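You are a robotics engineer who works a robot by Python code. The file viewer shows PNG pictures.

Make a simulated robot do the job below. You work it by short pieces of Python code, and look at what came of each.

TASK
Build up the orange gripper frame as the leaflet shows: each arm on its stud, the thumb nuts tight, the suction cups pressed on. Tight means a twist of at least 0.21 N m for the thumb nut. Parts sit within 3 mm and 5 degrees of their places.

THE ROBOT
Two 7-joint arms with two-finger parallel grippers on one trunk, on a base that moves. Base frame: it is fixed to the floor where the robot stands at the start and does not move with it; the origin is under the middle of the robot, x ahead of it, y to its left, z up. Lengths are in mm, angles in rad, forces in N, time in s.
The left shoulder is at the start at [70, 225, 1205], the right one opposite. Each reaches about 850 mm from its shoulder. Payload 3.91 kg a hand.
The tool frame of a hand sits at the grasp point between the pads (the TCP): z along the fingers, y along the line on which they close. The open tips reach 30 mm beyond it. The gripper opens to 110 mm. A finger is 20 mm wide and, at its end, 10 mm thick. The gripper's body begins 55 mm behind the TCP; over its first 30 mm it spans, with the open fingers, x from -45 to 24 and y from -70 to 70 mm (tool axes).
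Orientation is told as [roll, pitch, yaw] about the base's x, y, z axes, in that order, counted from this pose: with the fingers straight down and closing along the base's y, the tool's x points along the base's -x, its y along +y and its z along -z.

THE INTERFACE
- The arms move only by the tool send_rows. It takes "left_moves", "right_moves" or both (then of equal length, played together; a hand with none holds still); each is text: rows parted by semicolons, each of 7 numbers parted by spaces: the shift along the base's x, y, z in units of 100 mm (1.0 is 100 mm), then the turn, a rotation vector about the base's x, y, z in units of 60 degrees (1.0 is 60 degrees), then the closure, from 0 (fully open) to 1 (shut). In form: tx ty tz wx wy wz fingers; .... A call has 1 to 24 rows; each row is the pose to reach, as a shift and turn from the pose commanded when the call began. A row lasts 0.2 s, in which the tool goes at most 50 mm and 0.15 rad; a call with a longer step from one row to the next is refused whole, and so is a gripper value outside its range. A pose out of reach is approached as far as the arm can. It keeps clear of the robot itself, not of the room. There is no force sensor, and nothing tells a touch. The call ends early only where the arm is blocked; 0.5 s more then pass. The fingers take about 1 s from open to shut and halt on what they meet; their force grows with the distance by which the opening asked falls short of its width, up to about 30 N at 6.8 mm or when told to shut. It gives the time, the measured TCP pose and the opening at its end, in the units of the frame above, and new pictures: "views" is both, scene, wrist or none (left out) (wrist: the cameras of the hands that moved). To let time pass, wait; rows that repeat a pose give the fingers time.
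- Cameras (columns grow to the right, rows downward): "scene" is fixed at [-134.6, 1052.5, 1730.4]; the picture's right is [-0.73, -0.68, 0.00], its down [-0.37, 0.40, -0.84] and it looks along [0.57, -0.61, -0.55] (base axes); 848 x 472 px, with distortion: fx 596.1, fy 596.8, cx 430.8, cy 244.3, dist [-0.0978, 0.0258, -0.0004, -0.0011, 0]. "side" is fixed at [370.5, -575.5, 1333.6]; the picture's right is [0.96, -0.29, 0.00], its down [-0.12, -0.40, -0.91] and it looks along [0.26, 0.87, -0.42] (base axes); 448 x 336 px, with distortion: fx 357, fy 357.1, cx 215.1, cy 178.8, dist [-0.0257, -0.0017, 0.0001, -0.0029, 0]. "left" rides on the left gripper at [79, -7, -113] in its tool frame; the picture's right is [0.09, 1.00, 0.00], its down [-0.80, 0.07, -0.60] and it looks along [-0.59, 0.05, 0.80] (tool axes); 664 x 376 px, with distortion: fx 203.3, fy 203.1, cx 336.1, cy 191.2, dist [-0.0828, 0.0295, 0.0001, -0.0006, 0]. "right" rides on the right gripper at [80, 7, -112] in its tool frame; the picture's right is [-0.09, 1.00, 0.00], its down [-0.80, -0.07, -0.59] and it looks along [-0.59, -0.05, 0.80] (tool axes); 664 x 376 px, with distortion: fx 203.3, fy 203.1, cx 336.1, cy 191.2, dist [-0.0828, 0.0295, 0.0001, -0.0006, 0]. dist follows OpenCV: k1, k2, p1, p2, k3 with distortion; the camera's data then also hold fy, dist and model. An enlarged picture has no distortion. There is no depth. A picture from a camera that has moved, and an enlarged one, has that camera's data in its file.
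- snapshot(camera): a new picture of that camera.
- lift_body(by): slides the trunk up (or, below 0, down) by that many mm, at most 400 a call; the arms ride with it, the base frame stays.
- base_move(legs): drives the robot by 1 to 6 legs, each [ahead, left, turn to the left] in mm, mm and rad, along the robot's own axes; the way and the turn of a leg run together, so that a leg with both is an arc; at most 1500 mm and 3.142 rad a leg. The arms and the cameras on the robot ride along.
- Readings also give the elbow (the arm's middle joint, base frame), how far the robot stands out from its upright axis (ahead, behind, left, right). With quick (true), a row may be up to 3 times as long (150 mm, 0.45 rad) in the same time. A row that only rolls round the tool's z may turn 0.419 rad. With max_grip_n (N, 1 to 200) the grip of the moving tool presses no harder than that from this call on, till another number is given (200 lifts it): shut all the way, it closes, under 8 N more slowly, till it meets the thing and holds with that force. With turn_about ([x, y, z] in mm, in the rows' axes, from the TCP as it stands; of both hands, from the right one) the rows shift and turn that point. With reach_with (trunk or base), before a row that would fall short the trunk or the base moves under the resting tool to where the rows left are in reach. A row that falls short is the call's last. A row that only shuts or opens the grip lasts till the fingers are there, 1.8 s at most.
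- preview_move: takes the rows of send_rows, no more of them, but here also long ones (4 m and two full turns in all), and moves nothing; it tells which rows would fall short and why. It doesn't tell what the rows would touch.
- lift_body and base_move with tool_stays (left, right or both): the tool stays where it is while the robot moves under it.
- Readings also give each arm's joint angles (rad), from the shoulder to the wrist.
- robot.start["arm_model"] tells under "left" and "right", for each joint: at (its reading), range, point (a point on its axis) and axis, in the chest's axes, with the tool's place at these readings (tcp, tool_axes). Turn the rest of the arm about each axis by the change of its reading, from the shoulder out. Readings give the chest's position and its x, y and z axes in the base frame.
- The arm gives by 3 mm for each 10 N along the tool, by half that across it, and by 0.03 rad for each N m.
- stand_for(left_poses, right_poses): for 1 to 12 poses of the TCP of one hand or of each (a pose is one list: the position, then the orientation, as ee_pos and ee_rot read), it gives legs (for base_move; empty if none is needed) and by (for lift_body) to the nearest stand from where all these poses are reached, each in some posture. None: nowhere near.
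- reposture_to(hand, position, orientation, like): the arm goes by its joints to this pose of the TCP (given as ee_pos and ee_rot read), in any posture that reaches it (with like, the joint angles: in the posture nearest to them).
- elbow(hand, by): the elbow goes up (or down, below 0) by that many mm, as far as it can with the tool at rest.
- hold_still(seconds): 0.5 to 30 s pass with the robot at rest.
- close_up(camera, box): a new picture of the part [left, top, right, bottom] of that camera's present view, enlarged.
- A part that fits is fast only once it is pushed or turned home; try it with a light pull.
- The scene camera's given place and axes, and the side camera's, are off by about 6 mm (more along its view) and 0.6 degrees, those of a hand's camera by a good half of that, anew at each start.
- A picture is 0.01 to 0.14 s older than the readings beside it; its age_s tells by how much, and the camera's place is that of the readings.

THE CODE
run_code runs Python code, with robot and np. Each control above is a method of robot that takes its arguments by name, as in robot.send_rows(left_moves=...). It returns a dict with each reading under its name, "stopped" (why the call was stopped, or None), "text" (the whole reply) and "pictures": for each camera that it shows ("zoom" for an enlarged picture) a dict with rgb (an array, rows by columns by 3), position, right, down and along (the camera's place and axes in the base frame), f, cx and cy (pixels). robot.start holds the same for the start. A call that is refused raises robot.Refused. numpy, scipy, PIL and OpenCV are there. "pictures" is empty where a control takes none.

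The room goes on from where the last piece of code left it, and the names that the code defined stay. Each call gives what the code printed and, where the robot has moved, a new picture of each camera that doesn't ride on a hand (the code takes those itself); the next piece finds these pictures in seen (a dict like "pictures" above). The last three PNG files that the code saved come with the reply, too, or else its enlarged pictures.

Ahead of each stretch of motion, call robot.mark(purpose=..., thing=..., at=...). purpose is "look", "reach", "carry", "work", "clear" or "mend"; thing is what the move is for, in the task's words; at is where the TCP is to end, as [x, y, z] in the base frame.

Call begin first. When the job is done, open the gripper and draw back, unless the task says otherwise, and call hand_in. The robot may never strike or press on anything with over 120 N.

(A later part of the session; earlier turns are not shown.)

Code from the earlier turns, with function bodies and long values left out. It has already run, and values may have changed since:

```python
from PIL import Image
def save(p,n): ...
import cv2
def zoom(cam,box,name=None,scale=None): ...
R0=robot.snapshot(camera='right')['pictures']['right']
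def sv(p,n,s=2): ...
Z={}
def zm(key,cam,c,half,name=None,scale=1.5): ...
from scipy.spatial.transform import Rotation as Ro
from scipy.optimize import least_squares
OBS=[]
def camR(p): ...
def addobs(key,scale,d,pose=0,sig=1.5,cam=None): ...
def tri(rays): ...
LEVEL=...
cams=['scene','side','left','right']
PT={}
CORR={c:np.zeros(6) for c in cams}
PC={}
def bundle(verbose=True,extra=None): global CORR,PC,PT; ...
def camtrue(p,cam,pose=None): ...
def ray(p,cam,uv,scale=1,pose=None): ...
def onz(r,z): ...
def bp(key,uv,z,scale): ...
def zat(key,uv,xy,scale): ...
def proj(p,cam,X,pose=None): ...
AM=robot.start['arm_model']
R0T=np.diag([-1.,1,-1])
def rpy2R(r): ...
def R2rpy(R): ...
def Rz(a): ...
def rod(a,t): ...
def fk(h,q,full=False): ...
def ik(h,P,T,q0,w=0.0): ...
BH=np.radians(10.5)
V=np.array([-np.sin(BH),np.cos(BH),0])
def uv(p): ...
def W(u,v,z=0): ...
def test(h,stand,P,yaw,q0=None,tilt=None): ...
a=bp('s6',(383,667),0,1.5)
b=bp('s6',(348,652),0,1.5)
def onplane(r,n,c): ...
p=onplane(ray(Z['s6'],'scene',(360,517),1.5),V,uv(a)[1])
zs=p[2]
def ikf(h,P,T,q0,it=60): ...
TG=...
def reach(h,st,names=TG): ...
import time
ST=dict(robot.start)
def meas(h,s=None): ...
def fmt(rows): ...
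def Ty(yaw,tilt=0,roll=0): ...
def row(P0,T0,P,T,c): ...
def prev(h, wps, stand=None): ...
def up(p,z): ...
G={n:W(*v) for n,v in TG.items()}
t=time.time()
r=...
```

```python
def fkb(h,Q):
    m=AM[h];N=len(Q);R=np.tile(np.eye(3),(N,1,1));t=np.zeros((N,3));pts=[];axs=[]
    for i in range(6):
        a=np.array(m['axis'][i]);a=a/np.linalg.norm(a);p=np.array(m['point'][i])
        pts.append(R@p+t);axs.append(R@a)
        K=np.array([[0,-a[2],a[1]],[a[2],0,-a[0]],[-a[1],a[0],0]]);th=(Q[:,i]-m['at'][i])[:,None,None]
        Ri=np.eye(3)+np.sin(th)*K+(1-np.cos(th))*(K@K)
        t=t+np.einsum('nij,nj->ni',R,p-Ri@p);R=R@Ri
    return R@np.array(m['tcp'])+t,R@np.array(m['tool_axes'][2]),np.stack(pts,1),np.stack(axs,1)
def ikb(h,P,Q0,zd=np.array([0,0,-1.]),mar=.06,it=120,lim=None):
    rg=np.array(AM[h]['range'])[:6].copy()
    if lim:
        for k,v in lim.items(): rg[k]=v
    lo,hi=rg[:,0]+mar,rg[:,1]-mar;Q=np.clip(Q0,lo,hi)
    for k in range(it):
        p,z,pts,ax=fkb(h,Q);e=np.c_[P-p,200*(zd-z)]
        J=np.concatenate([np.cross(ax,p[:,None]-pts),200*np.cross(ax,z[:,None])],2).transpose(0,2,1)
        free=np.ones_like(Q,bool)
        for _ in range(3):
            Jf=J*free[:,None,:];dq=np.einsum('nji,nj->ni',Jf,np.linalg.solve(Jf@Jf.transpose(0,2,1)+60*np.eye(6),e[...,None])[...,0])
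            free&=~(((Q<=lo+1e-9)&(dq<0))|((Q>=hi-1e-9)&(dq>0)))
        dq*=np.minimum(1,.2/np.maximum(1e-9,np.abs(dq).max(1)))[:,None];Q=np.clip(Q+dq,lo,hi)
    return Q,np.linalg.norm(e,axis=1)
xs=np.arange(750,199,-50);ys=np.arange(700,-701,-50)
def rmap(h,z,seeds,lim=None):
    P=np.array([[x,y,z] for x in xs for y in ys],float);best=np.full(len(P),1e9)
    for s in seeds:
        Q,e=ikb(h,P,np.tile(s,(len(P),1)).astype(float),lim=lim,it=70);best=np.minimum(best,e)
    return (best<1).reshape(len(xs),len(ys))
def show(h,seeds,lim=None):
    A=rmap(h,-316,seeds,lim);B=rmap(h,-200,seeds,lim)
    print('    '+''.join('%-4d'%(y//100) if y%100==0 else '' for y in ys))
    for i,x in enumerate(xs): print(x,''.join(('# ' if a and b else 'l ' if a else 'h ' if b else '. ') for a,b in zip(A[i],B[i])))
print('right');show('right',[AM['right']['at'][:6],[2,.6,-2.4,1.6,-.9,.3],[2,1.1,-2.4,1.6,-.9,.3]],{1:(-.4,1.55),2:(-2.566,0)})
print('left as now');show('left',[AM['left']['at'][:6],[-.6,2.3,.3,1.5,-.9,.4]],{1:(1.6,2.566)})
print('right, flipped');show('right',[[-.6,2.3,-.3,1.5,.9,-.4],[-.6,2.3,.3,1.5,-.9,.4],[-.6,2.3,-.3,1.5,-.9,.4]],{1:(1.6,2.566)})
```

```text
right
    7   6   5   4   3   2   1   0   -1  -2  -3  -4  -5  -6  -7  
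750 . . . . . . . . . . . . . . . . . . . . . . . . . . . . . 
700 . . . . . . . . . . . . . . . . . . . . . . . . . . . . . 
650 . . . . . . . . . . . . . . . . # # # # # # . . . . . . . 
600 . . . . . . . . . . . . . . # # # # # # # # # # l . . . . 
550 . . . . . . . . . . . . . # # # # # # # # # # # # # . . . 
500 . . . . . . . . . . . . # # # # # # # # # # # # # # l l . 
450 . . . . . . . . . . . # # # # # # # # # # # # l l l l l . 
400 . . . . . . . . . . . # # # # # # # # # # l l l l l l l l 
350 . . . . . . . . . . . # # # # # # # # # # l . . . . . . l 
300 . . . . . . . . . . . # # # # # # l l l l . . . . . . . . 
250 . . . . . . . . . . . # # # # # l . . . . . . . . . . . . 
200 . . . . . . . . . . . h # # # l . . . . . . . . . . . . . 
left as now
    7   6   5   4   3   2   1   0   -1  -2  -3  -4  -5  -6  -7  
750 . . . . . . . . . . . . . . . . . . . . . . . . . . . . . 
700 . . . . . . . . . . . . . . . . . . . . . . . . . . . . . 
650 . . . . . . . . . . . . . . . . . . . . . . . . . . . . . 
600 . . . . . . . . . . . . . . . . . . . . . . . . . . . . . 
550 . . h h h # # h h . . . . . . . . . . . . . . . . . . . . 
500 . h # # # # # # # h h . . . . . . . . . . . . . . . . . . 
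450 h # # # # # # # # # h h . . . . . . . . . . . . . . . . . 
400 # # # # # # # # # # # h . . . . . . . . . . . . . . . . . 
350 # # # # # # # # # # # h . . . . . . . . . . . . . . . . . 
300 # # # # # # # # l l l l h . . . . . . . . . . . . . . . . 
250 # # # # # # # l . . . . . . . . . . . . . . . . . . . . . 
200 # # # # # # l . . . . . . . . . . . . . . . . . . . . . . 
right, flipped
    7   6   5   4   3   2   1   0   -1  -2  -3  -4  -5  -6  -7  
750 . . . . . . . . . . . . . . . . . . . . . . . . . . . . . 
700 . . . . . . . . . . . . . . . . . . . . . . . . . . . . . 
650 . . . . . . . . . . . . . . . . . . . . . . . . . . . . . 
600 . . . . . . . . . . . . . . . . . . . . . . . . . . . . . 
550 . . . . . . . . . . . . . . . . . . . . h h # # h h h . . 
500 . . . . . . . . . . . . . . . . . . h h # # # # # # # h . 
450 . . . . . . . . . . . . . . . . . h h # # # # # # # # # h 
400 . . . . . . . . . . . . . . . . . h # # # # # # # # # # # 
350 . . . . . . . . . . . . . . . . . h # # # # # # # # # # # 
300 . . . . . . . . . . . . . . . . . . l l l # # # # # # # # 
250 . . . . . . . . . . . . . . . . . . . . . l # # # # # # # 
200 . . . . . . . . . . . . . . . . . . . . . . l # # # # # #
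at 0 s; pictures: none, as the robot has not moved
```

```python
t=time.time()
gx=np.arange(150,726,25);gy=np.arange(-750,251,25);gz=np.arange(-560,-79,60)
P=np.array([[x,y,z] for x in gx for y in gy for z in gz],float)
best=np.full(len(P),1e9);QB=np.zeros((len(P),6))
for s in [[2,.6,-2.4,1.6,-.9,.3],AM['right']['at'][:6]]:
    m=best>1
    Q,e=ikb('right',P[m],np.tile(s,(m.sum(),1)).astype(float),lim={1:(-.4,1.55),2:(-2.566,0)},it=45,mar=.07)
    best[m]=np.minimum(best[m],e)
OK=(best<1.5).reshape(len(gx),len(gy),len(gz))
from scipy.ndimage import distance_transform_edt as edt
from scipy.interpolate import RegularGridInterpolator as RGI
Op=np.pad(OK,((1,1),(1,1),(0,0)))
SD=np.stack([(edt(Op[:,:,k])*25-edt(~Op[:,:,k])*25)[1:-1,1:-1] for k in range(len(gz))],2);SD=SD-np.sign(SD)*12.5
F=RGI((gx,gy,gz),SD,bounds_error=False,fill_value=-200)
def marg(st,names):
    Rb=Rz(BH+np.radians(st[2]));c=W(st[0],st[1],st[3])+Rb@[4,0,0]
    a=np.array([Rb.T@(G[n]-c) for n in names]);b=a+[0,0,60]
    return np.minimum(F(a),F(b))
print(time.time()-t)
sts=[(u,v,h,z) for u in (60,100,140,170,205) for v in range(-100,561,30) for h in range(-20,61,5) for z in (1144,1204,1264,1324,1384)]
names=list(TG);MM=np.array([marg(s,names) for s in sts])
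def bestst(ns,k=3):
    m=MM[:,[names.index(n) for n in ns]].min(1)
    for i in np.argsort(-m)[:k]: print('  ',sts[i],round(m[i]),'also',[n for j,n in enumerate(names) if MM[i,j]>5 and n not in ns])
for ns in [['GA','T1','N1','R1','C3'],['GA','T1'],['GA','T1','GB','T4'],['GA','T1','KA','T2'],['GB','T4','KA','KB','T2','T3'],['GB','T4','KA','KB','T2','T3','N3','N4'],['GB','T4','KA','KB','T2','T3','N3','N4','N2'],['N2','N3','N4','T4','T3'],['R2','U1','U2','C1','C2','C4'],['R2','U1','U2','C2','C4'],['U1','C1']]:
    print(ns);bestst(ns)
print(time.time()-t)
```

```text
6.145021438598633
['GA', 'T1', 'N1', 'R1', 'C3']
   (205, 200, 55, 1324) 26 also ['T2', 'C1', 'C2']
   (205, 230, 50, 1324) 23 also ['T2', 'C1', 'C2']
   (205, 230, 45, 1204) 22 also ['T2', 'C1', 'C2']
['GA', 'T1']
   (205, 290, 40, 1204) 124 also ['N1', 'R1', 'T2', 'C1', 'C2', 'C3']
   (205, 260, 50, 1324) 123 also ['N1', 'R1', 'T2', 'C1', 'C2', 'C3']
   (205, 290, 45, 1324) 123 also ['N1', 'R1', 'T2', 'C1', 'C2', 'C3']
['GA', 'T1', 'GB', 'T4']
   (205, 470, 5, 1324) 31 also ['KA', 'R2', 'T2', 'T3', 'C1', 'C2', 'C3']
   (205, 440, 5, 1324) 28 also ['KA', 'N3', 'R2', 'T2', 'T3', 'C1', 'C2', 'C3']
   (205, 470, 0, 1204) 27 also ['KA', 'R2', 'T2', 'T3', 'C1', 'C2', 'C3']
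['GA', 'T1', 'KA', 'T2']
   (205, 440, 10, 1264) 63 also ['N3', 'T3', 'C1', 'C2', 'C3']
   (205, 470, 15, 1384) 59 also ['T3', 'C1', 'C2', 'C3']
   (205, 410, 10, 1264) 57 also ['N3', 'R2', 'T3', 'T4', 'C1', 'C2', 'C3']
['GB', 'T4', 'KA', 'KB', 'T2', 'T3']
   (170, 380, -5, 1264) 84 also ['N3', 'R2', 'C2', 'C3']
   (205, 380, -5, 1384) 82 also ['N3', 'R2', 'C2', 'C3', 'C4']
   (205, 410, -10, 1264) 81 also ['N3', 'R2', 'T1', 'C2', 'C3']
['GB', 'T4', 'KA', 'KB', 'T2', 'T3', 'N3', 'N4']
   (205, 230, 10, 1384) 48 also ['R2', 'U1', 'C2', 'C3', 'C4']
   (205, 230, 10, 1324) 44 also ['R2', 'C2', 'C3', 'C4']
   (140, 200, 15, 1264) 44 also ['R2', 'C2', 'C3', 'C4']
['GB', 'T4', 'KA', 'KB', 'T2', 'T3', 'N3', 'N4', 'N2']
   (205, 290, -10, 1264) -12 also ['R2', 'C3', 'C4']
   (170, 230, 0, 1384) -18 also ['R2', 'U1', 'U2', 'C3', 'C4']
   (140, 230, 0, 1324) -19 also ['R2', 'U1', 'U2', 'C3', 'C4']
['N2', 'N3', 'N4', 'T4', 'T3']
   (205, 230, -10, 1324) 8 also ['GB', 'KA', 'KB', 'R2', 'U1', 'U2', 'C3', 'C4']
   (170, 200, -5, 1324) 8 also ['GB', 'KA', 'KB', 'R2', 'U1', 'U2', 'C4']
   (205, 200, -10, 1264) 6 also ['GB', 'KA', 'KB', 'R2', 'U1', 'U2', 'C4']
['R2', 'U1', 'U2', 'C1', 'C2', 'C4']
   (205, 560, -15, 1384) 42 also ['KB', 'T1', 'T2', 'T3', 'T4', 'C3']
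   (170, 560, -10, 1384) 36 also ['KB', 'T1', 'T2', 'T3', 'T4', 'C3']
   (100, 560, -5, 1324) 32 also ['KB', 'T1', 'T2', 'T3', 'T4', 'C3']
['R2', 'U1', 'U2', 'C2', 'C4']
   (140, 470, -20, 1264) 85 also ['KB', 'N2', 'T2', 'T3', 'T4', 'C3']
   (140, 500, -20, 1264) 85 also ['KB', 'N2', 'T2', 'T3', 'T4', 'C3']
   (100, 410, -10, 1324) 83 also ['GB', 'KB', 'N2', 'T2', 'T3', 'T4', 'C3']
['U1', 'C1']
   (205, 560, -15, 1384) 42 also ['KB', 'R2', 'U2', 'T1', 'T2', 'T3', 'T4', 'C2', 'C3', 'C4']
   (170, 560, -10, 1384) 36 also ['KB', 'R2', 'U2', 'T1', 'T2', 'T3', 'T4', 'C2', 'C3', 'C4']
   (100, 560, -5, 1324) 32 also ['KB', 'R2', 'U2', 'T1', 'T2', 'T3', 'T4', 'C2', 'C3', 'C4']
11.265949487686157
at 0 s; pictures: none, as the robot has not moved
```

```python
for z in (250,300,350,390):
    pts=[bp('l4',q,z,2) for q in [(540,190),(430,180),(328,93),(622,140),(680,30)]]+[bp('s6',q,z,1.5) for q in [(735,648),(895,676),(598,685)]]
    print(z,[(int(p[0]),int(p[1]),int(np.hypot(*p[:2]))) for p in pts])
for st in [(195,250,h,z) for z in (1264,1324) for h in (-15,-10,0,5,10,25,30,35,45)]:
    m=marg(st,names);print(st,' '.join('%s:%d'%(n,v) for n,v in zip(names,m) if v>-30))
st=(195,250,30,1324)
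i,r=prev('right',[(W(800,381,1000),265),(G['GA'],265),(up(G['GA'],1020),265),(W(605,510,1020),190.5),(W(605,510,970),190.5)],st);print(i,r['text'])
st=(195,250,7,1324)
i,r=prev('right',[(up(G['GB'],1000),-9),(G['GB'],-9),(up(G['GB'],1020),20),(W(550,210,1020),190.5),(W(550,210,970),190.5),(up(G['KA'],1000),125),(G['KA'],125),(W(600,310,1020),190.5),(W(600,310,970),190.5),(up(G['KB'],1000),86),(G['KB'],86),(W(555,410,1020),190.5),(W(555,410,970),190.5)],st);print(i,r['text'])
```

```text
250 [(254, 85, 268), (257, -59, 264), (184, -175, 254), (194, 192, 273), (89, 257, 272), (183, -180, 257), (69, -247, 257), (251, -66, 259)]
300 [(255, 94, 272), (258, -43, 262), (188, -153, 243), (198, 196, 279), (98, 259, 277), (172, -139, 221), (62, -203, 213), (238, -28, 239)]
350 [(257, 104, 277), (259, -27, 261), (193, -132, 234), (202, 201, 285), (107, 260, 281), (161, -97, 188), (55, -160, 169), (225, 9, 225)]
390 [(258, 111, 281), (260, -14, 261), (196, -115, 228), (205, 205, 290), (114, 262, 285), (153, -64, 166), (50, -124, 134), (214, 39, 218)]
(195, 250, -15, 1264) GB:134 KA:64 KB:108 N2:34 N3:63 N4:-11 R2:153 U1:23 U2:60 T3:16 T4:102 C3:-13 C4:79
(195, 250, -10, 1264) GB:154 KA:87 KB:84 N2:-4 N3:71 N4:-4 R2:171 U1:7 U2:24 T3:39 T4:134 C3:21 C4:62
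(195, 250, 0, 1264) GB:108 KA:133 KB:46 N3:111 N4:38 R2:131 T2:2 T3:102 T4:110 C2:5 C3:80 C4:27
(195, 250, 5, 1264) GB:63 KA:150 KB:27 N3:69 N4:55 R2:112 T2:36 T3:134 T4:92 C2:34 C3:112 C4:9
(195, 250, 10, 1264) GA:-25 GB:25 KA:165 KB:6 N3:25 N4:57 R2:95 T1:-27 T2:71 T3:132 T4:70 C2:62 C3:140 C4:-10
(195, 250, 25, 1264) GA:38 KA:45 N4:-18 R2:28 T1:66 T2:146 T3:71 T4:13 C1:39 C2:118 C3:123
(195, 250, 30, 1264) GA:53 KA:6 R1:-26 R2:-8 T1:99 T2:130 T3:49 T4:-4 C1:72 C2:97 C3:107
(195, 250, 35, 1264) GA:73 N1:-13 R1:-18 T1:127 T2:109 T3:31 T4:-25 C1:90 C2:76 C3:86
(195, 250, 45, 1264) GA:104 N1:7 R1:17 T1:153 T2:68 T3:-3 C1:134 C2:38 C3:20
(195, 250, -15, 1324) GB:111 KA:42 KB:161 N2:57 N3:40 R2:140 U1:74 U2:73 T3:5 T4:101 C3:-13 C4:87
(195, 250, -10, 1324) GB:131 KA:68 KB:137 N2:17 N3:67 N4:-5 R2:166 U1:54 U2:39 T3:36 T4:133 C3:19 C4:70
(195, 250, 0, 1324) GB:131 KA:110 KB:95 N3:101 N4:26 R2:182 U1:15 T2:2 T3:102 T4:125 C2:2 C3:77 C4:35
(195, 250, 5, 1324) GB:87 KA:127 KB:74 N3:94 N4:40 R2:161 U1:10 T2:36 T3:133 T4:104 C2:30 C3:110 C4:17
(195, 250, 10, 1324) GB:40 KA:148 KB:50 N3:50 N4:57 R2:137 U1:-20 T1:-27 T2:69 T3:142 T4:84 C2:58 C3:139 C4:1
(195, 250, 25, 1324) GA:15 KA:68 N4:-3 R2:34 T1:64 T2:154 T3:85 T4:19 C1:39 C2:123 C3:132
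(195, 250, 30, 1324) GA:30 KA:24 R2:0 T1:97 T2:143 T3:61 T4:1 C1:70 C2:107 C3:113
(195, 250, 35, 1324) GA:50 KA:-18 R1:-19 T1:127 T2:123 T3:38 T4:-19 C1:89 C2:90 C3:96
(195, 250, 45, 1324) GA:100 N1:4 R1:12 T1:166 T2:75 T3:2 C1:133 C2:50 C3:49
[3, 4, 5, 6, 7] right hand would fall short: row 3, 4, 5, 6 (row 3: joint 5, 7 at its end (1 is at the shoulder); short by 52.0 mm and 1.693 rad; another posture of the arm reaches the last pose; with reach_with the robot looks for a place from which the rows are in reach)
[1, 2, 3, 5, 6, 7, 8, 9, 10, 12, 13, 15, 16] right hand would fall short: row 1 (row 1: joint 5, 7 at its end (1 is at the shoulder); short by 438.0 mm and 0.384 rad; another posture of the arm reaches the last pose; with reach_with the robot looks for a place from which the rows are in reach)
at 0 s; pictures: scene, side
```

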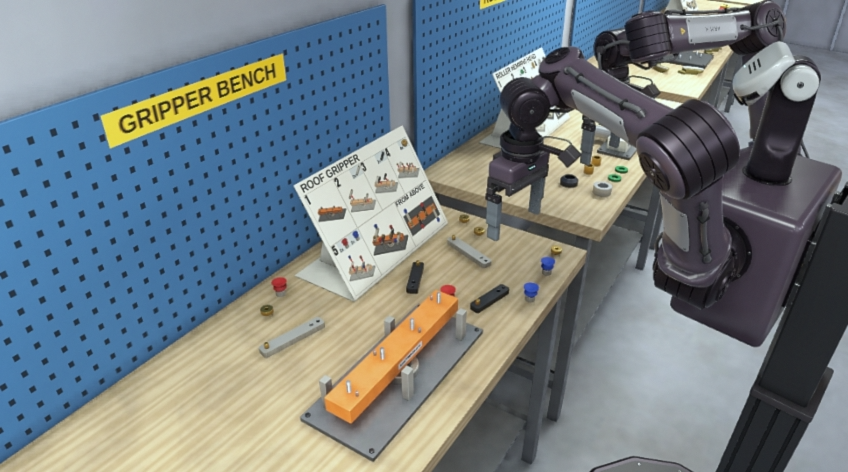

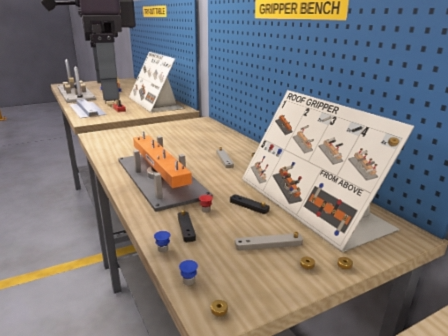

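```python
def unwrap_rows(rows):
    pv=np.zeros(3);out=[]
    for r in rows:
        r=np.array(r,float);w=r[3:6];a=np.linalg.norm(w)
        if a>1e-9:
            ax=w/a;w=min([ax*(a+6*k) for k in(-2,-1,0,1,2)],key=lambda c:np.linalg.norm(c-pv))
        elif np.linalg.norm(pv)>3: w=pv/np.linalg.norm(pv)*6
        r[3:6]=w;pv=w;out.append(r)
    return out
def fmt(rows): return '; '.join(' '.join('%.5f'%v for v in r) for r in unwrap_rows(rows))
st=(195,250,30,1304)
i,r=prev('right',[(W(800,381,1000),265),(G['GA'],265),(up(G['GA'],1020),265),(W(605,510,1020),190.5),(W(605,510,970),190.5)],st);print(i,r['text'])
st=(195,250,6,1304)
i,r=prev('right',[(W(600,100,1100),90),(up(G['GB'],1000),-9),(G['GB'],-9),(up(G['GB'],1020),20),(W(550,210,1020),190.5),(W(550,210,970),190.5),(up(G['KA'],1000),125),(G['KA'],125),(W(600,310,1020),190.5),(W(600,310,970),190.5),(up(G['KB'],1000),86),(G['KB'],86),(W(555,410,1020),190.5),(W(555,410,970),190.5)],st);print(i,r['text'])
i,r=prev('right',[(W(600,100,1100),150),(up(G['N3'],1000),100),(G['N3'],100),(W(578,410,1020),90),(W(578,410,980),90),(up(G['N4'],1000),100),(G['N4'],100),(W(578,310,1020),90),(W(578,310,980),90)],st);print(i,r['text'])
for v0,hd,z in [(250,45,1304),(280,42,1264),(300,40,1244),(320,40,1244)]:
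    st=(200,v0,hd,z)
    i,r=prev('right',[(up(G['N1'],1000),190.5),(G['N1'],190.5),(W(578,510,1020),100),(W(578,510,980),100)],st);print(st,i,r['text'])
```

```text
[3, 4, 5, 6, 7] every row is in reach
[1, 2, 3, 4, 6, 7, 8, 9, 10, 11, 13, 14, 16, 17] every row is in reach
[2, 3, 4, 5, 6, 7, 8, 9, 10] every row is in reach
(200, 250, 45, 1304) [2, 3, 4, 5] every row is in reach
(200, 280, 42, 1264) [2, 3, 4, 5] every row is in reach
(200, 300, 40, 1244) [2, 3, 4, 5] every row is in reach
(200, 320, 40, 1244) [2, 3, 4, 5] every row is in reach
at 0 s; pictures: scene, side
```

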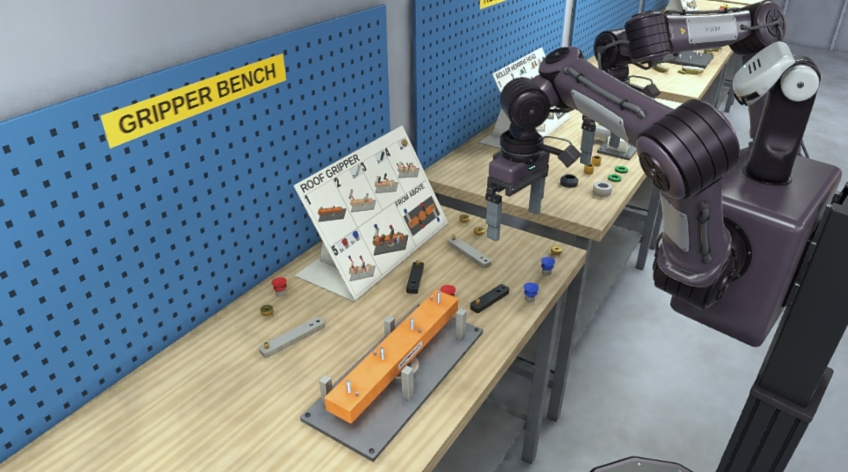

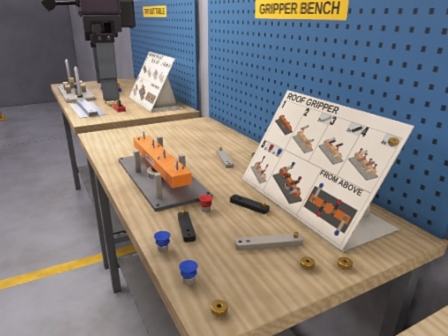

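```python
P0,T0=meas('right')
def toolpt(key,uvp,scale,axis,val,P0,T0,pose=None):
    o,d=ray(Z[key],'right',uvp,scale,pose);o=T0.T@(o-P0);d=T0.T@d
    return o+d*(val-o[axis])/d[axis]
print(toolpt('r2',(856,90),2,1,54.9,P0,T0),toolpt('r2',(833,287),2,1,54.9,P0,T0))
zm('r4','right',(255,178),56,'a.png',2)
zm('r5','right',(420,165),56,'b.png',2)
o,R=camtrue(R0,'right');print(T0.T@(o-P0), T0.T@(R0['position']-P0))
zm('d6','side',(105,60),60,'c.png',2.5);
```

```text
[12.66 54.9  25.34] [-5.1  54.9  24.89]
r4 (377, 664, 3) 1155.1 806.7 269.2
r5 (377, 664, 3) 1145.6 -157.6 345.2
[  78.32    7.25 -116.56] [  80.4     7.42 -111.78]
d6 (333, 448, 3) 1299.4 626.6 601.4
at 0 s; pictures: a.png, b.png, c.png
```

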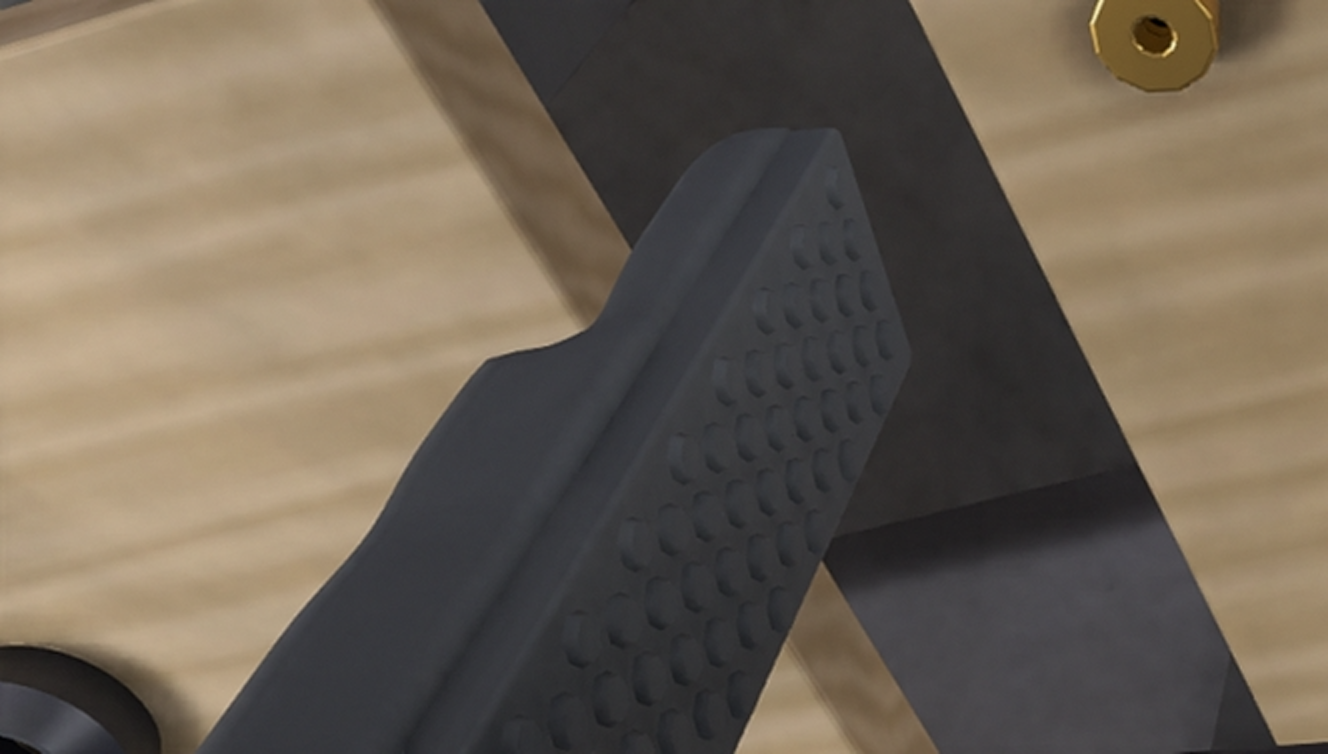

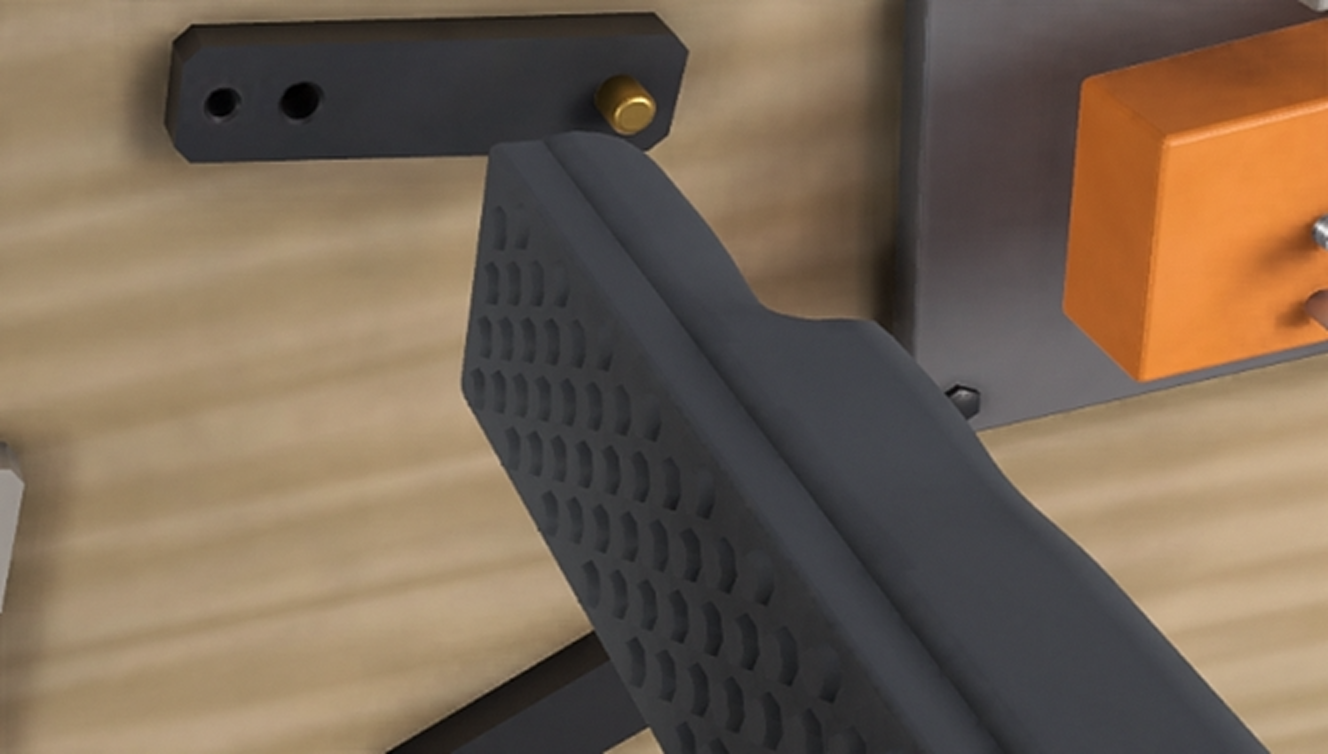

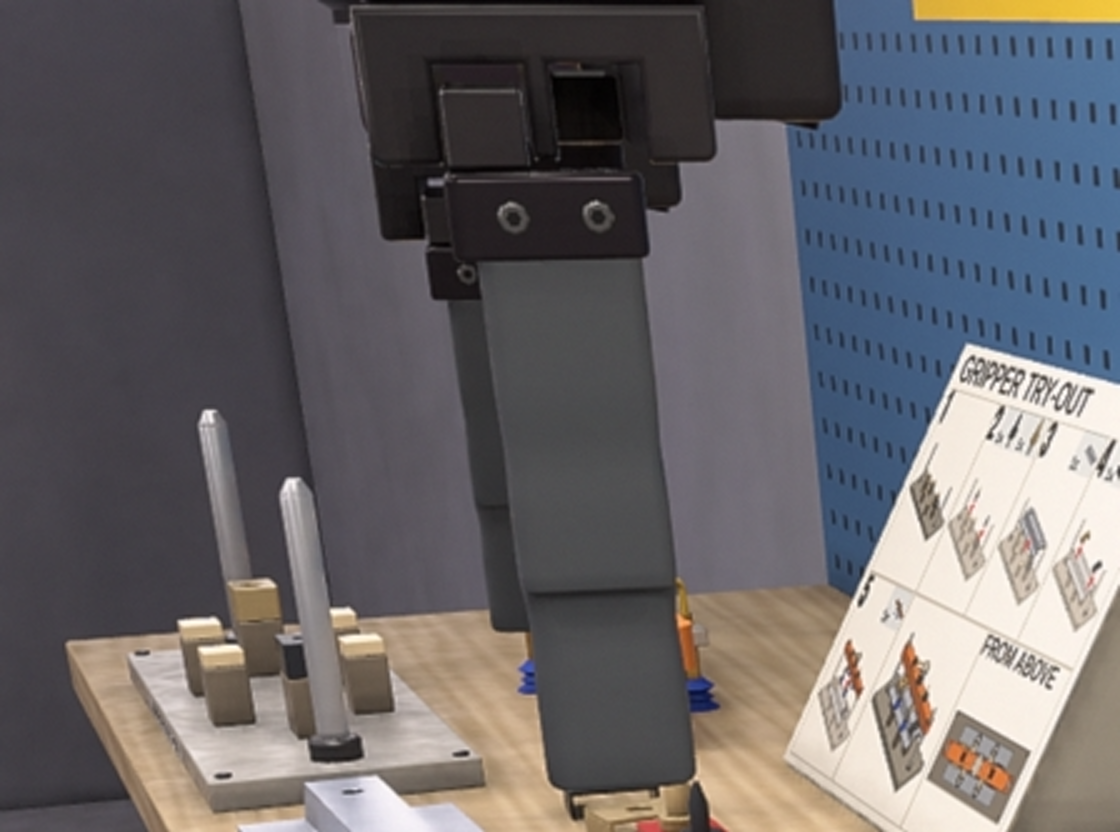

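```python
TOBS=[]
def addtool(key,scale,h,P,T,lst,sig=4):
    p=Z[key]
    for (u,v),X in lst:
        u=(u+.5)/scale-.5; v=(v+.5)/scale-.5
        TOBS.append(dict(cam=h,pos=T.T@(np.array(p['position'])-P),R=T.T@camR(p),x=(u-p['cx'])/p['f'],y=(v-p['cy'])/p['f'],X=np.array(X,float),s=sig/scale/p['f'],key=key))
Pr,Tr=meas('right');Pl,Tl=meas('left')
addtool('r4',2,'right',Pr,Tr,[((838,127),(1,-55,0)),((911,353),(-1,-55,0))])
addtool('r5',2,'right',Pr,Tr,[((489,146),(1,55,0)),((461,386),(-1,55,0))])
addtool('l3',2,'left',Pl,Tl,[((588,242),(1,-55,0)),((607,400),(-1,-55,0))])
addtool('l1',2,'left',Pl,Tl,[((275,494),(1,55,0)),((198,708),(-1,55,0))])
GRP={}   # stand-wise rigid error of the readings: pose id -> group
def bundle(verbose=True,extra=None):
    global PT,CORR,PC,TIP
    names=sorted({o['n'] for o in OBS}); poses=sorted({(o['cam'],o['pose']) for o in OBS if o['cam'] in('left','right')},key=str)
    X0=[]
    for n in names:
        if n in PT: X0.append(PT[n]);continue
        rs=[(o['pos'],o['R']@[o['x'],o['y'],1]) for o in OBS if o['n']==n]
        if len({(o['cam'],o['pose']) for o in OBS if o['n']==n})>1: X0.append(tri(rs))
        else: o,d=rs[0]; X0.append(o+d*(920-o[2])/d[2])
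    ni={n:i for i,n in enumerate(names)};pi={p:i for i,p in enumerate(poses)}
    oc=np.array([cams.index(o['cam']) for o in OBS]);on=np.array([ni[o['n']] for o in OBS]);op=np.array([pi.get((o['cam'],o['pose']),-1) for o in OBS])
    oR=np.array([o['R'] for o in OBS]);oP=np.array([o['pos'] for o in OBS]);oxy=np.array([[o['x'],o['y']] for o in OBS]);osg=np.array([o['s'] for o in OBS])
    tc=np.array([cams.index(o['cam']) for o in TOBS]);tR=np.array([o['R'] for o in TOBS]);tP=np.array([o['pos'] for o in TOBS]);txy=np.array([[o['x'],o['y']] for o in TOBS]);tsg=np.array([o['s'] for o in TOBS]);tX=np.array([o['X'] for o in TOBS])
    pri=np.array([[4,4,6,.007,.007,.007]]*2+[[2.2,2.2,3.3,.004,.004,.004]]*2)
    ppri=np.array([[.5,.5,.5,.002,.002,.002] if p[1]==0 else [1.5,1.5,1.5,.003,.003,.003] for p in poses])
    def un(x): return x[:24].reshape(4,6),x[27:27+6*len(poses)].reshape(-1,6),x[27+6*len(poses):].reshape(-1,3)
    def res(x,only=False):
        C,Pp,X=un(x); c=C[oc]+np.vstack([Pp,np.zeros(6)])[op]
        q=np.einsum('nji,nj->ni',oR,X[on]-oP)-c[:,:3]
        q=Ro.from_rotvec(c[:,3:]).inv().apply(q)
        r=(q[:,:2]/q[:,2:]-oxy)/osg[:,None]
        w,zt,dy=x[24:27];Xt=np.c_[tX[:,0]*w,tX[:,1]+np.sign(tX[:,1])*dy,zt+0*tX[:,0]]
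        q=np.einsum('nji,nj->ni',tR,Xt-tP)-C[tc][:,:3];q=Ro.from_rotvec(C[tc][:,3:]).inv().apply(q)
        rt=(q[:,:2]/q[:,2:]-txy)/tsg[:,None]
        if only: return r,rt
        ex=[(w-9.5)/1,(zt-29.7)/.5,dy/.5]
        for g in LEVEL:
            zs=np.array([X[ni[n],2] for n in g if n in ni]); ex+=list((zs-zs.mean())/.15) if len(zs) else []
        if extra: ex+=list(extra({n:X[i] for n,i in ni.items()}))
        return np.r_[r.ravel(),rt.ravel(),(C/pri).ravel(),(Pp/ppri).ravel(),ex]
    x0=np.r_[np.array([CORR[c] for c in cams]).ravel(),9.5,29.7,0,np.ravel([PC.get(p,np.zeros(6)) for p in poses]),np.ravel(X0)]
    s=least_squares(res,x0,x_scale='jac',loss='soft_l1',f_scale=2.5)
    C,Pp,X=un(s.x); PT={n:X[i] for n,i in ni.items()};CORR={c:C[i] for i,c in enumerate(cams)};PC={p:Pp[i] for p,i in pi.items()};TIP=s.x[24:27]
    r,rt=res(s.x,True); print('rms',np.sqrt((r**2).mean()),'tip',TIP,np.sqrt((rt**2).mean()))
    for o,e in zip(OBS,r):
        if np.abs(e).max()>2.5: print(' out',o['key'],o['n'],e)
    for c in cams: print(c,CORR[c][:3],np.degrees(CORR[c][3:]))
    for p in poses: print(p,PC[p][:3],np.degrees(PC[p][3:]))
    if verbose:
        for n in names: print(n,PT[n],end='; ')
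        print()
bundle()
```

```text
rms 0.4175552722759216 tip [ 9.32 29.71 -0.07] 0.2859743835311205
scene [ 1.58 -1.36  4.13] [0.27 0.16 0.05]
side [1.83 5.39 1.32] [0.03 0.16 0.05]
left [-0.68 -4.43 -0.33] [-0.04 -0.28 -0.55]
right [-1.47  5.95 -3.01] [-0.14  0.01  0.25]
('left', 0) [ 0.1   0.17 -0.14] [-0.06 -0.05 -0.05]
('right', 0) [-0.04 -0.13  0.08] [0.01 0.02 0.01]
Bfl [541.76 657.35 870.85]; Bfr [611.01 286.62 870.77]; Bnl [396.17 630.22 870.86]; Bnr [465.43 258.01 870.91]; GA_h [741.41 495.03 870.82]; GA_p [739.99 477.09 870.85]; GA_s [750.73 604.72 882.44]; GB_h [633.21  34.67 870.85]; GB_p [615.66  37.65 870.9 ]; GB_s [742.06  17.61 882.48]; KA_h [686.61 227.88 870.83]; KA_p [676.15 242.76 870.82]; KA_s [728.36 169.47 882.46]; KB_h [515.1  116.04 870.84]; KB_p [513.99  98.05 870.82]; KB_s [520.01 187.92 882.46]; N1 [859.96 532.05 871.82]; N2 [ 514.01 -133.27  871.79]; N3 [723.77 -68.24 871.8 ]; N4 [797.03 -91.83 871.84]; P1 [458.2  602.14 950.45]; P2 [511.96 510.35 950.46]; P3 [495.1  405.11 950.41]; P4 [548.77 313.61 950.42]; R1 [897.44 467.02 893.36]; R2 [586.75 215.75 893.37]; T1 [475.91 605.3  966.34]; T2 [494.34 506.77 966.34]; T3 [512.62 408.51 966.35]; T4 [530.86 310.05 966.32]; U1 [449.96  77.24 893.37]; U2 [481.33 -40.19 893.34]; po1 [530.9  615.8  940.01]; po2 [439.09 496.97 940.03]; po3 [567.82 418.95 940.03]; po4 [475.78 300.18 940.03];
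at 0 s; pictures: none, as the robot has not moved
```

```python
YAW={'right':0.,'left':0.}
CMD={}
def upd(r,show=True):
    global ST
    for k,v in r.items():
        if k not in('pictures',): ST[k]=v
    if show:
        print('t',ST['clock'],'stop',r['stopped'],'pos',ST['right_ee_pos'],'rot',np.degrees(ST['right_ee_rot']),'gap',ST['right_finger_gap'],'q',ST['right_joint angles'],'base',ST['robot x, y, heading'],'chest',ST['chest position'])
    y=np.degrees(ST['right_ee_rot'][2]);YAW['right']=y+360*round((YAW['right']-y)/360)
def leg_to(u,v,hd):
    x,y,h=ST['robot x, y, heading'];d=Rz(-h)@(W(u,v)-[x,y,0]);th=BH+np.radians(hd)-h
    M=np.eye(2) if abs(th)<1e-4 else np.array([[np.sin(th),-(1-np.cos(th))],[1-np.cos(th),np.sin(th)]])/th
    a=np.linalg.solve(M,d[:2]);return [float(a[0]),float(a[1]),float(th)]
def axis_of(a):
    d=PT[a+'_s']-PT[a+'_p'];d[2]=0;return d/np.linalg.norm(d)
gGA=up(PT['GA_h']+25*axis_of('GA'),889.5)
robot.mark(purpose='reach',thing='grey arm',at=gGA.tolist())
upd(robot.lift_body(by=100))
lg=leg_to(190,250,31);print(lg)
r=robot.base_move(legs=[lg]);upd(r);print(r['text']);print(uv(ST['robot x, y, heading']))
```

```text
t 1.8 stop None pos [376.8, -11.4, 1353.8] rot [-0.11  0.06 -0.06] gap 109.7 q [2.721, 0.178, -1.92, 1.635, -1.466, 1.114, 2.875] base [0.5, 2.5, 0.003] chest [5.1, 1.5, 1302.9]
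[235.487096819155, 214.31069140446525, 0.7213116395776468]
t 4.7 stop None pos [430.4, 521.1, 1354.7] rot [-0.23  0.06 41.31] gap 109.7 q [2.724, 0.178, -1.92, 1.635, -1.468, 1.115, 2.871] base [141.1, 274.5, 0.721] chest [142.1, 284.9, 1303.5]
clock: 4.7
left_ee_pos: [217.8, 746.6, 1326.7]
left_ee_rot: [-0.003, 0.003, 0.72]
left_finger_gap: 110.0
left_joint angles: [0.065, 2.546, 0.405, 1.976, -1.433, 1.056, 2.241]
left_elbow: [-59.7, 620.1, 1556.1]
right_ee_pos: [430.4, 521.1, 1354.7]
right_ee_rot: [-0.004, 0.001, 0.721]
right_finger_gap: 109.7
right_joint angles: [2.724, 0.178, -1.92, 1.635, -1.468, 1.115, 2.871]
right_elbow: [461.5, 216.3, 1572.5]
trunk travel left (down, up): [-799.0, 141.0]
robot x, y, heading: [141.1, 274.5, 0.721]
stands out: [424.0, 265.0, 468.0, 322.0]
chest position: [142.1, 284.9, 1303.5]
chest axes: [[0.7512, 0.66, -0.0036], [-0.66, 0.7512, -0.002], [0.0014, 0.0039, 1.0]]
[188.76 244.19]
at 5 s; pictures: scene, side
```

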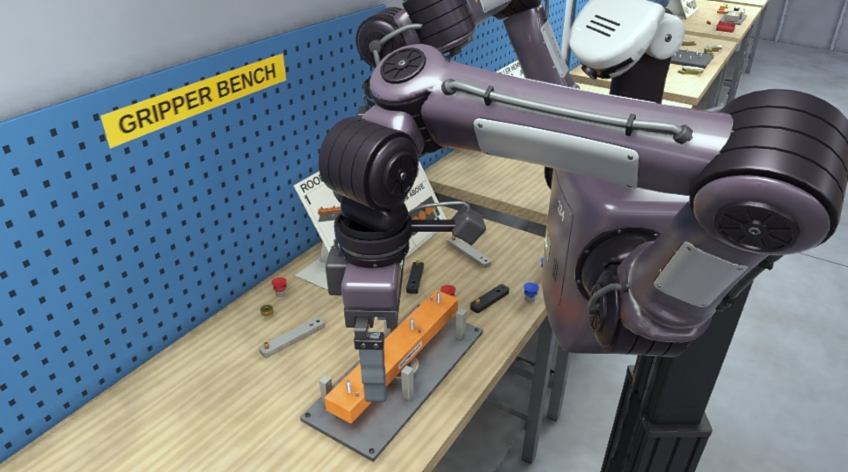

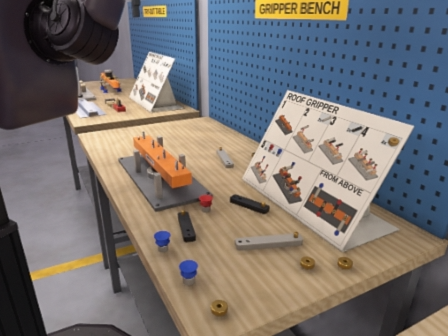

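```python
from scipy.ndimage import gaussian_filter, map_coordinates
from scipy.spatial import ConvexHull
from scipy.optimize import minimize
SHAPE={'T':dict(hull=[(0,3.0),(-1,4),(-26.3,4)],circ=[(0,3.0)]),
 'P':dict(hull=[(0,2.1),(-1,3),(-10.4,3)],circ=[(0,2.1)]),
 's':dict(hull=[(0,4.0),(-1,5),(-11.6,5)],circ=[(0,4.0)]),
 'h':dict(circ=[(0,5.2),(-.8,4.4)]),'p':dict(circ=[(0,4.3),(-.8,3.4)]),
 'N':dict(circ=[(0,5.0),(-.8,4.1),(0,14.2)]),'C':dict(circ=[(0,18)])}
def shape_of(n):
    if '_' in n: return SHAPE[n.split('_')[1][0]]
    return SHAPE['C' if n[0] in 'RU' else n[0]]
TH=np.linspace(0,2*np.pi,48,endpoint=False)
def circ3(X,dz,r): return X+np.c_[r*np.cos(TH),r*np.sin(TH),dz+0*TH]
def curves(p,cam,X,sh,pose=None):
    out=[]
    if 'hull' in sh:
        q=np.vstack([proj(p,cam,circ3(X,*c),pose) for c in sh['hull']]);q=q[ConvexHull(q).vertices];q=np.vstack([q,q[:1]])
        s=np.r_[0,np.cumsum(np.linalg.norm(np.diff(q,axis=0),axis=1))];t=np.linspace(0,s[-1],110,endpoint=False)
        out.append(np.c_[np.interp(t,s,q[:,0]),np.interp(t,s,q[:,1])])
    for c in sh.get('circ',[]): out.append(proj(p,cam,circ3(X,*c),pose))
    return out
SIZE={'scene':(848,472),'side':(448,336),'left':(664,376),'right':(664,376)}
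def zoom_at(cam,full,X,pose=None,mag=6):
    Wd,H=SIZE[cam];c=proj(full,cam,X,pose)[0]
    if not(2<c[0]<Wd-2 and 2<c[1]<H-2): return None
    hx,hy=Wd/mag/2,H/mag/2;cx=np.clip(c[0],hx,Wd-hx);cy=np.clip(c[1],hy,H-hy)
    return zoom(cam,[round(cx-hx),round(cy-hy),round(cx+hx),round(cy+hy)])
def fitshape(p,cv,rng):
    im=gaussian_filter(p['rgb'].astype(float)**.6,(1,1,0));gy_,gx_=np.gradient(im,axis=(0,1))
    pts=np.vstack(cv);nn=[]
    for c in cv:
        t=np.roll(c,-1,0)-np.roll(c,1,0);t/=np.linalg.norm(t,axis=1)[:,None]+1e-9;nn.append(np.c_[t[:,1],-t[:,0]])
    nn=np.vstack(nn)
    def sc(D):
        q=pts[None]+D[:,None];g=0
        for k in range(3):
            a=map_coordinates(gx_[...,k],[q[...,1],q[...,0]],order=1,mode='nearest');b=map_coordinates(gy_[...,k],[q[...,1],q[...,0]],order=1,mode='nearest')
            g=g+(a*nn[:,0]+b*nn[:,1])**2
        return (g**.3).mean(1)
    g=np.arange(-rng,rng+.1,1.5);D=np.array([[a,b] for a in g for b in g]);d=D[sc(D).argmax()]
    g=np.arange(-1.5,1.51,.15);D=d+np.array([[a,b] for a in g for b in g]);return D[sc(D).argmax()]
FIT={}
def look(cam,feats,name='a.png',pose=None,rngmm=5,tile=220,cols=6,mag=6,fit=True):
    # feats: list of names or dict name->3D guess
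    full=robot.snapshot(camera=cam)['pictures'][cam];tiles=[];FIT[cam]={}
    if not isinstance(feats,dict): feats={n:PT[n] for n in feats}
    for n,X in feats.items():
        X=np.array(X,float);p=zoom_at(cam,full,X,pose,mag)
        if p is None: print(n,'outside');continue
        sh=shape_of(n);cv=curves(p,cam,X,sh,pose);c=proj(p,cam,X,pose)[0];o,R=camtrue(p,cam,pose);s=p['f']/((X-o)@R[:,2])
        d=fitshape(p,cv,rngmm*s) if fit else np.zeros(2)
        FIT[cam][n]=(p,c+d);al=np.vstack(cv)+d;mid=(al.min(0)+al.max(0))/2;half=max((al.max(0)-al.min(0)).max()*.5+3*s,9*s);k=tile/(2*half)
        M=np.array([[k,0,tile/2-k*mid[0]],[0,k,tile/2-k*mid[1]]]);t=cv2.warpAffine(p['rgb'],M,(tile,tile),flags=cv2.INTER_CUBIC)
        if t.mean()<90: t=(255*(t/255.)**.55).astype(np.uint8)
        for cc in cv:
            for q in ((cc+d)@M[:,:2].T+M[:,2])[::2]: cv2.circle(t,(int(round(q[0]*16)),int(round(q[1]*16))),12,(0,255,0),-1,cv2.LINE_AA,4)
        cv2.putText(t,'%s %s %.1f %.1f'%(cam[:2],n,d[0]/s,d[1]/s),(3,14),0,.5,(255,0,255),1,cv2.LINE_AA);tiles.append(t)
        FIT[cam][n]=(p,c+d,M)
    if name: montage(tiles,name,cols)
    return tiles
def montage(tiles,name,cols=6):
    tiles=list(tiles);cols=min(cols,len(tiles))
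    while len(tiles)%cols: tiles.append(np.zeros_like(tiles[0]))
    Image.fromarray(np.vstack([np.hstack(tiles[i:i+cols]) for i in range(0,len(tiles),cols)])).save(name)
def accept(cam,names,pose,sig=.8):
    for n in names:
        p,c=FIT[cam][n][:2];Z['tmp']=p;addobs('tmp',1,{n:c},pose=pose,sig=sig,cam=cam);OBS[-1]['key']=cam+str(pose)
t=look('right',['T1','T2','T3','T4','P1','P2','P3','P4','R2','U1','KB_h','KB_s','KA_h','GA_h','GA_p','GA_s'],rngmm=8)
sv(robot.snapshot(camera='right')['pictures']['right'],'b.png')
```

```text
U1 outside
KB_h outside
at 5 s; pictures: a.png, b.png
```

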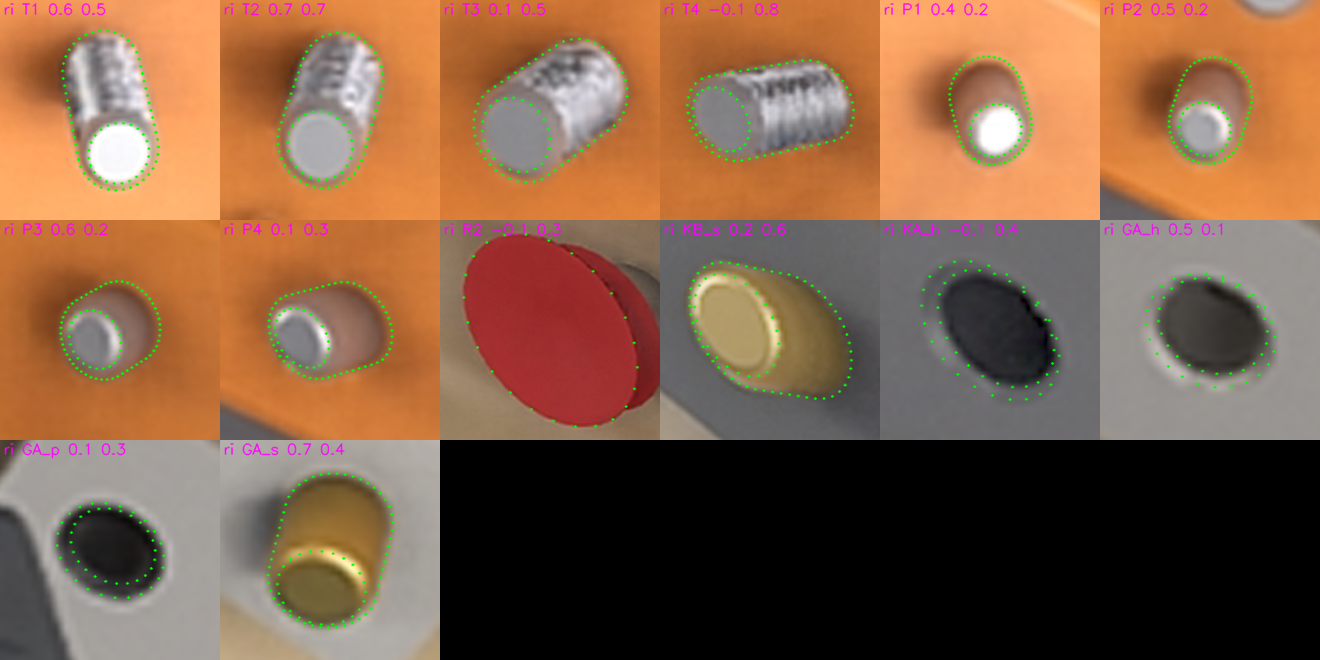

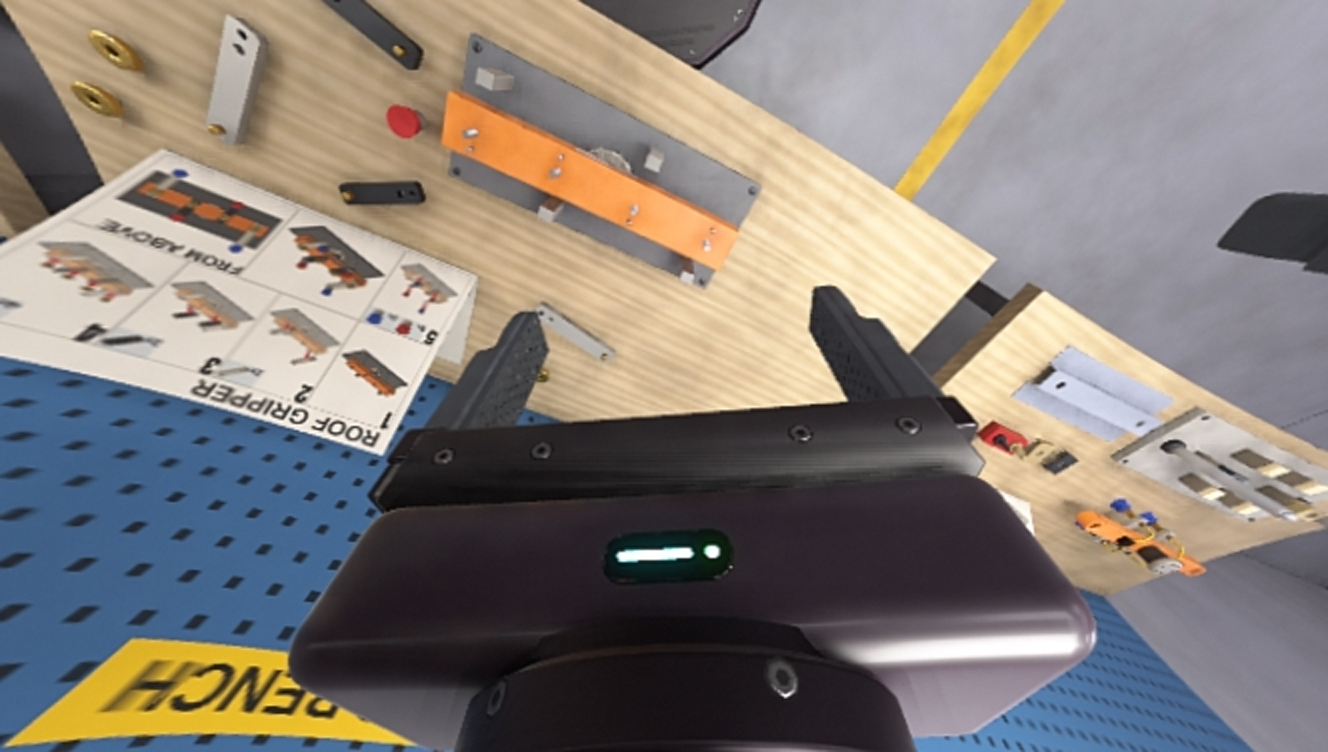

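```python
accept('right',['T1','T2','T3','T4','P1','P2','P3','P4','R2','KB_s','GA_s'],1)
from scipy.interpolate import BSpline
def sync():
    global CP,CE
    CP=np.array(ST['right_ee_pos'],float);e=np.degrees(ST['right_ee_rot']);CE=np.array([e[0],e[1],YAW['right']])
def TE(e): return Ro.from_euler('xyz',np.radians(e)).as_matrix()@R0T
sync();CC=0.
def clos(gap): return float(np.clip(1-gap/110,0,1))
def sstep(s,a,b): x=np.clip((s-a)/(b-a),0,1);return x*x*(3-2*x)
def lin(s,a,b): return np.clip((s-a)/(b-a),0,1)
def plan(ctrl,E=None,c=None,espan=(0,1),cspan=(0,1),v=45,w=.14,ramp=2.0,start=None):
    P0,E0,c0=start or (CP,CE,CC)
    pts=np.array([P0]+list(ctrl),float);k=min(3,len(pts)-1);n=len(pts)
    kn=np.r_[[0]*k,np.linspace(0,1,n-k+1),[1]*k];s=np.linspace(0,1,801);P=BSpline(kn,pts,k)(s)
    L=np.r_[0,np.cumsum(np.linalg.norm(np.diff(P,axis=0),axis=1))];a=L/L[-1] if L[-1]>1e-6 else s
    E=E0 if E is None else np.array(E,float);c=c0 if c is None else c
    f=.5*(lin(a,*espan)+sstep(a,*espan));Es=E0+np.outer(f,E-E0);cs=c0+(c-c0)*lin(a,*cspan)
    d=np.maximum(np.diff(L)/v,np.radians(np.linalg.norm(np.diff(Es,axis=0),axis=1))/w);m=np.r_[0,np.cumsum(d)]
    N=1
    while True:
        t=np.arange(N)+.5;sp=np.minimum(1,np.minimum(t,N-t)/ramp+.12) if ramp else np.ones(N)
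        if sp.sum()>=m[-1]:break
        N+=1
    mm=np.cumsum(sp)/sp.sum()*m[-1];ix=np.interp(mm,m,np.arange(len(m))) if m[-1]>0 else np.array([len(m)-1.])
    I=lambda A:np.array([np.interp(ix,np.arange(len(m)),A[:,j]) for j in range(A.shape[1])]).T
    return [(p,e,float(cc)) for p,e,cc in zip(I(P),I(Es),np.interp(ix,np.arange(len(m)),cs))]
def rows_of(seq): return fmt([row(CP,TE(CE),p,TE(e),c) for p,e,c in seq])
def pv(seq):
    s=seq if len(seq)<=24 else [seq[int(round(i))] for i in np.linspace(0,len(seq)-1,24)]
    return robot.preview_move(right_moves=rows_of(s))['text']
def run(seq,show=True,check=True,**kw):
    global CP,CE,CC
    if check:
        t=pv(seq)
        if 'every row' not in t: raise RuntimeError(t)
    n=-(-len(seq)//24);sz=-(-len(seq)//n)
    for i in range(0,len(seq),sz):
        part=seq[i:i+sz];r=robot.send_rows(right_moves=rows_of(part),**kw)
        YAW['right']=part[-1][1][2];upd(r,show)
        CP,CE,CC=np.array(part[-1][0],float),np.array(part[-1][1],float),part[-1][2]
        if r['stopped'] or 'short' in r['text']:
            print(r['text']);raise RuntimeError('stopped')
    if show: print('  err',err())
    return r
def err():
    P,T=meas('right');return np.r_[P-CP,np.degrees(Ro.from_matrix(T@TE(CE).T).as_rotvec())]
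yGA=np.degrees(np.arctan2(*axis_of('GA')[1::-1]))+180
h=up(gGA,950)
seq=plan([up(.3*CP+.7*h,1200),up(h,1060),h],[0,0,yGA],clos(52),espan=(0,.92),cspan=(.3,.8),w=.22)
print(len(seq),yGA,pv(seq))
run(seq,quick=True);
```

```text
21 265.18964602469003 every row is in reach
t 9.9 stop None pos [744.2, 518.9, 950.0] rot [  0.29   0.   -94.82] gap 51.9 q [1.702, 0.365, -2.227, 1.058, -1.08, 0.387, -1.585] base [141.1, 274.4, 0.721] chest [143.8, 282.5, 1301.7]
  err [ 0.7  -1.04  0.   -0.02 -0.29 -0.01]
at 10 s; pictures: scene, side
```

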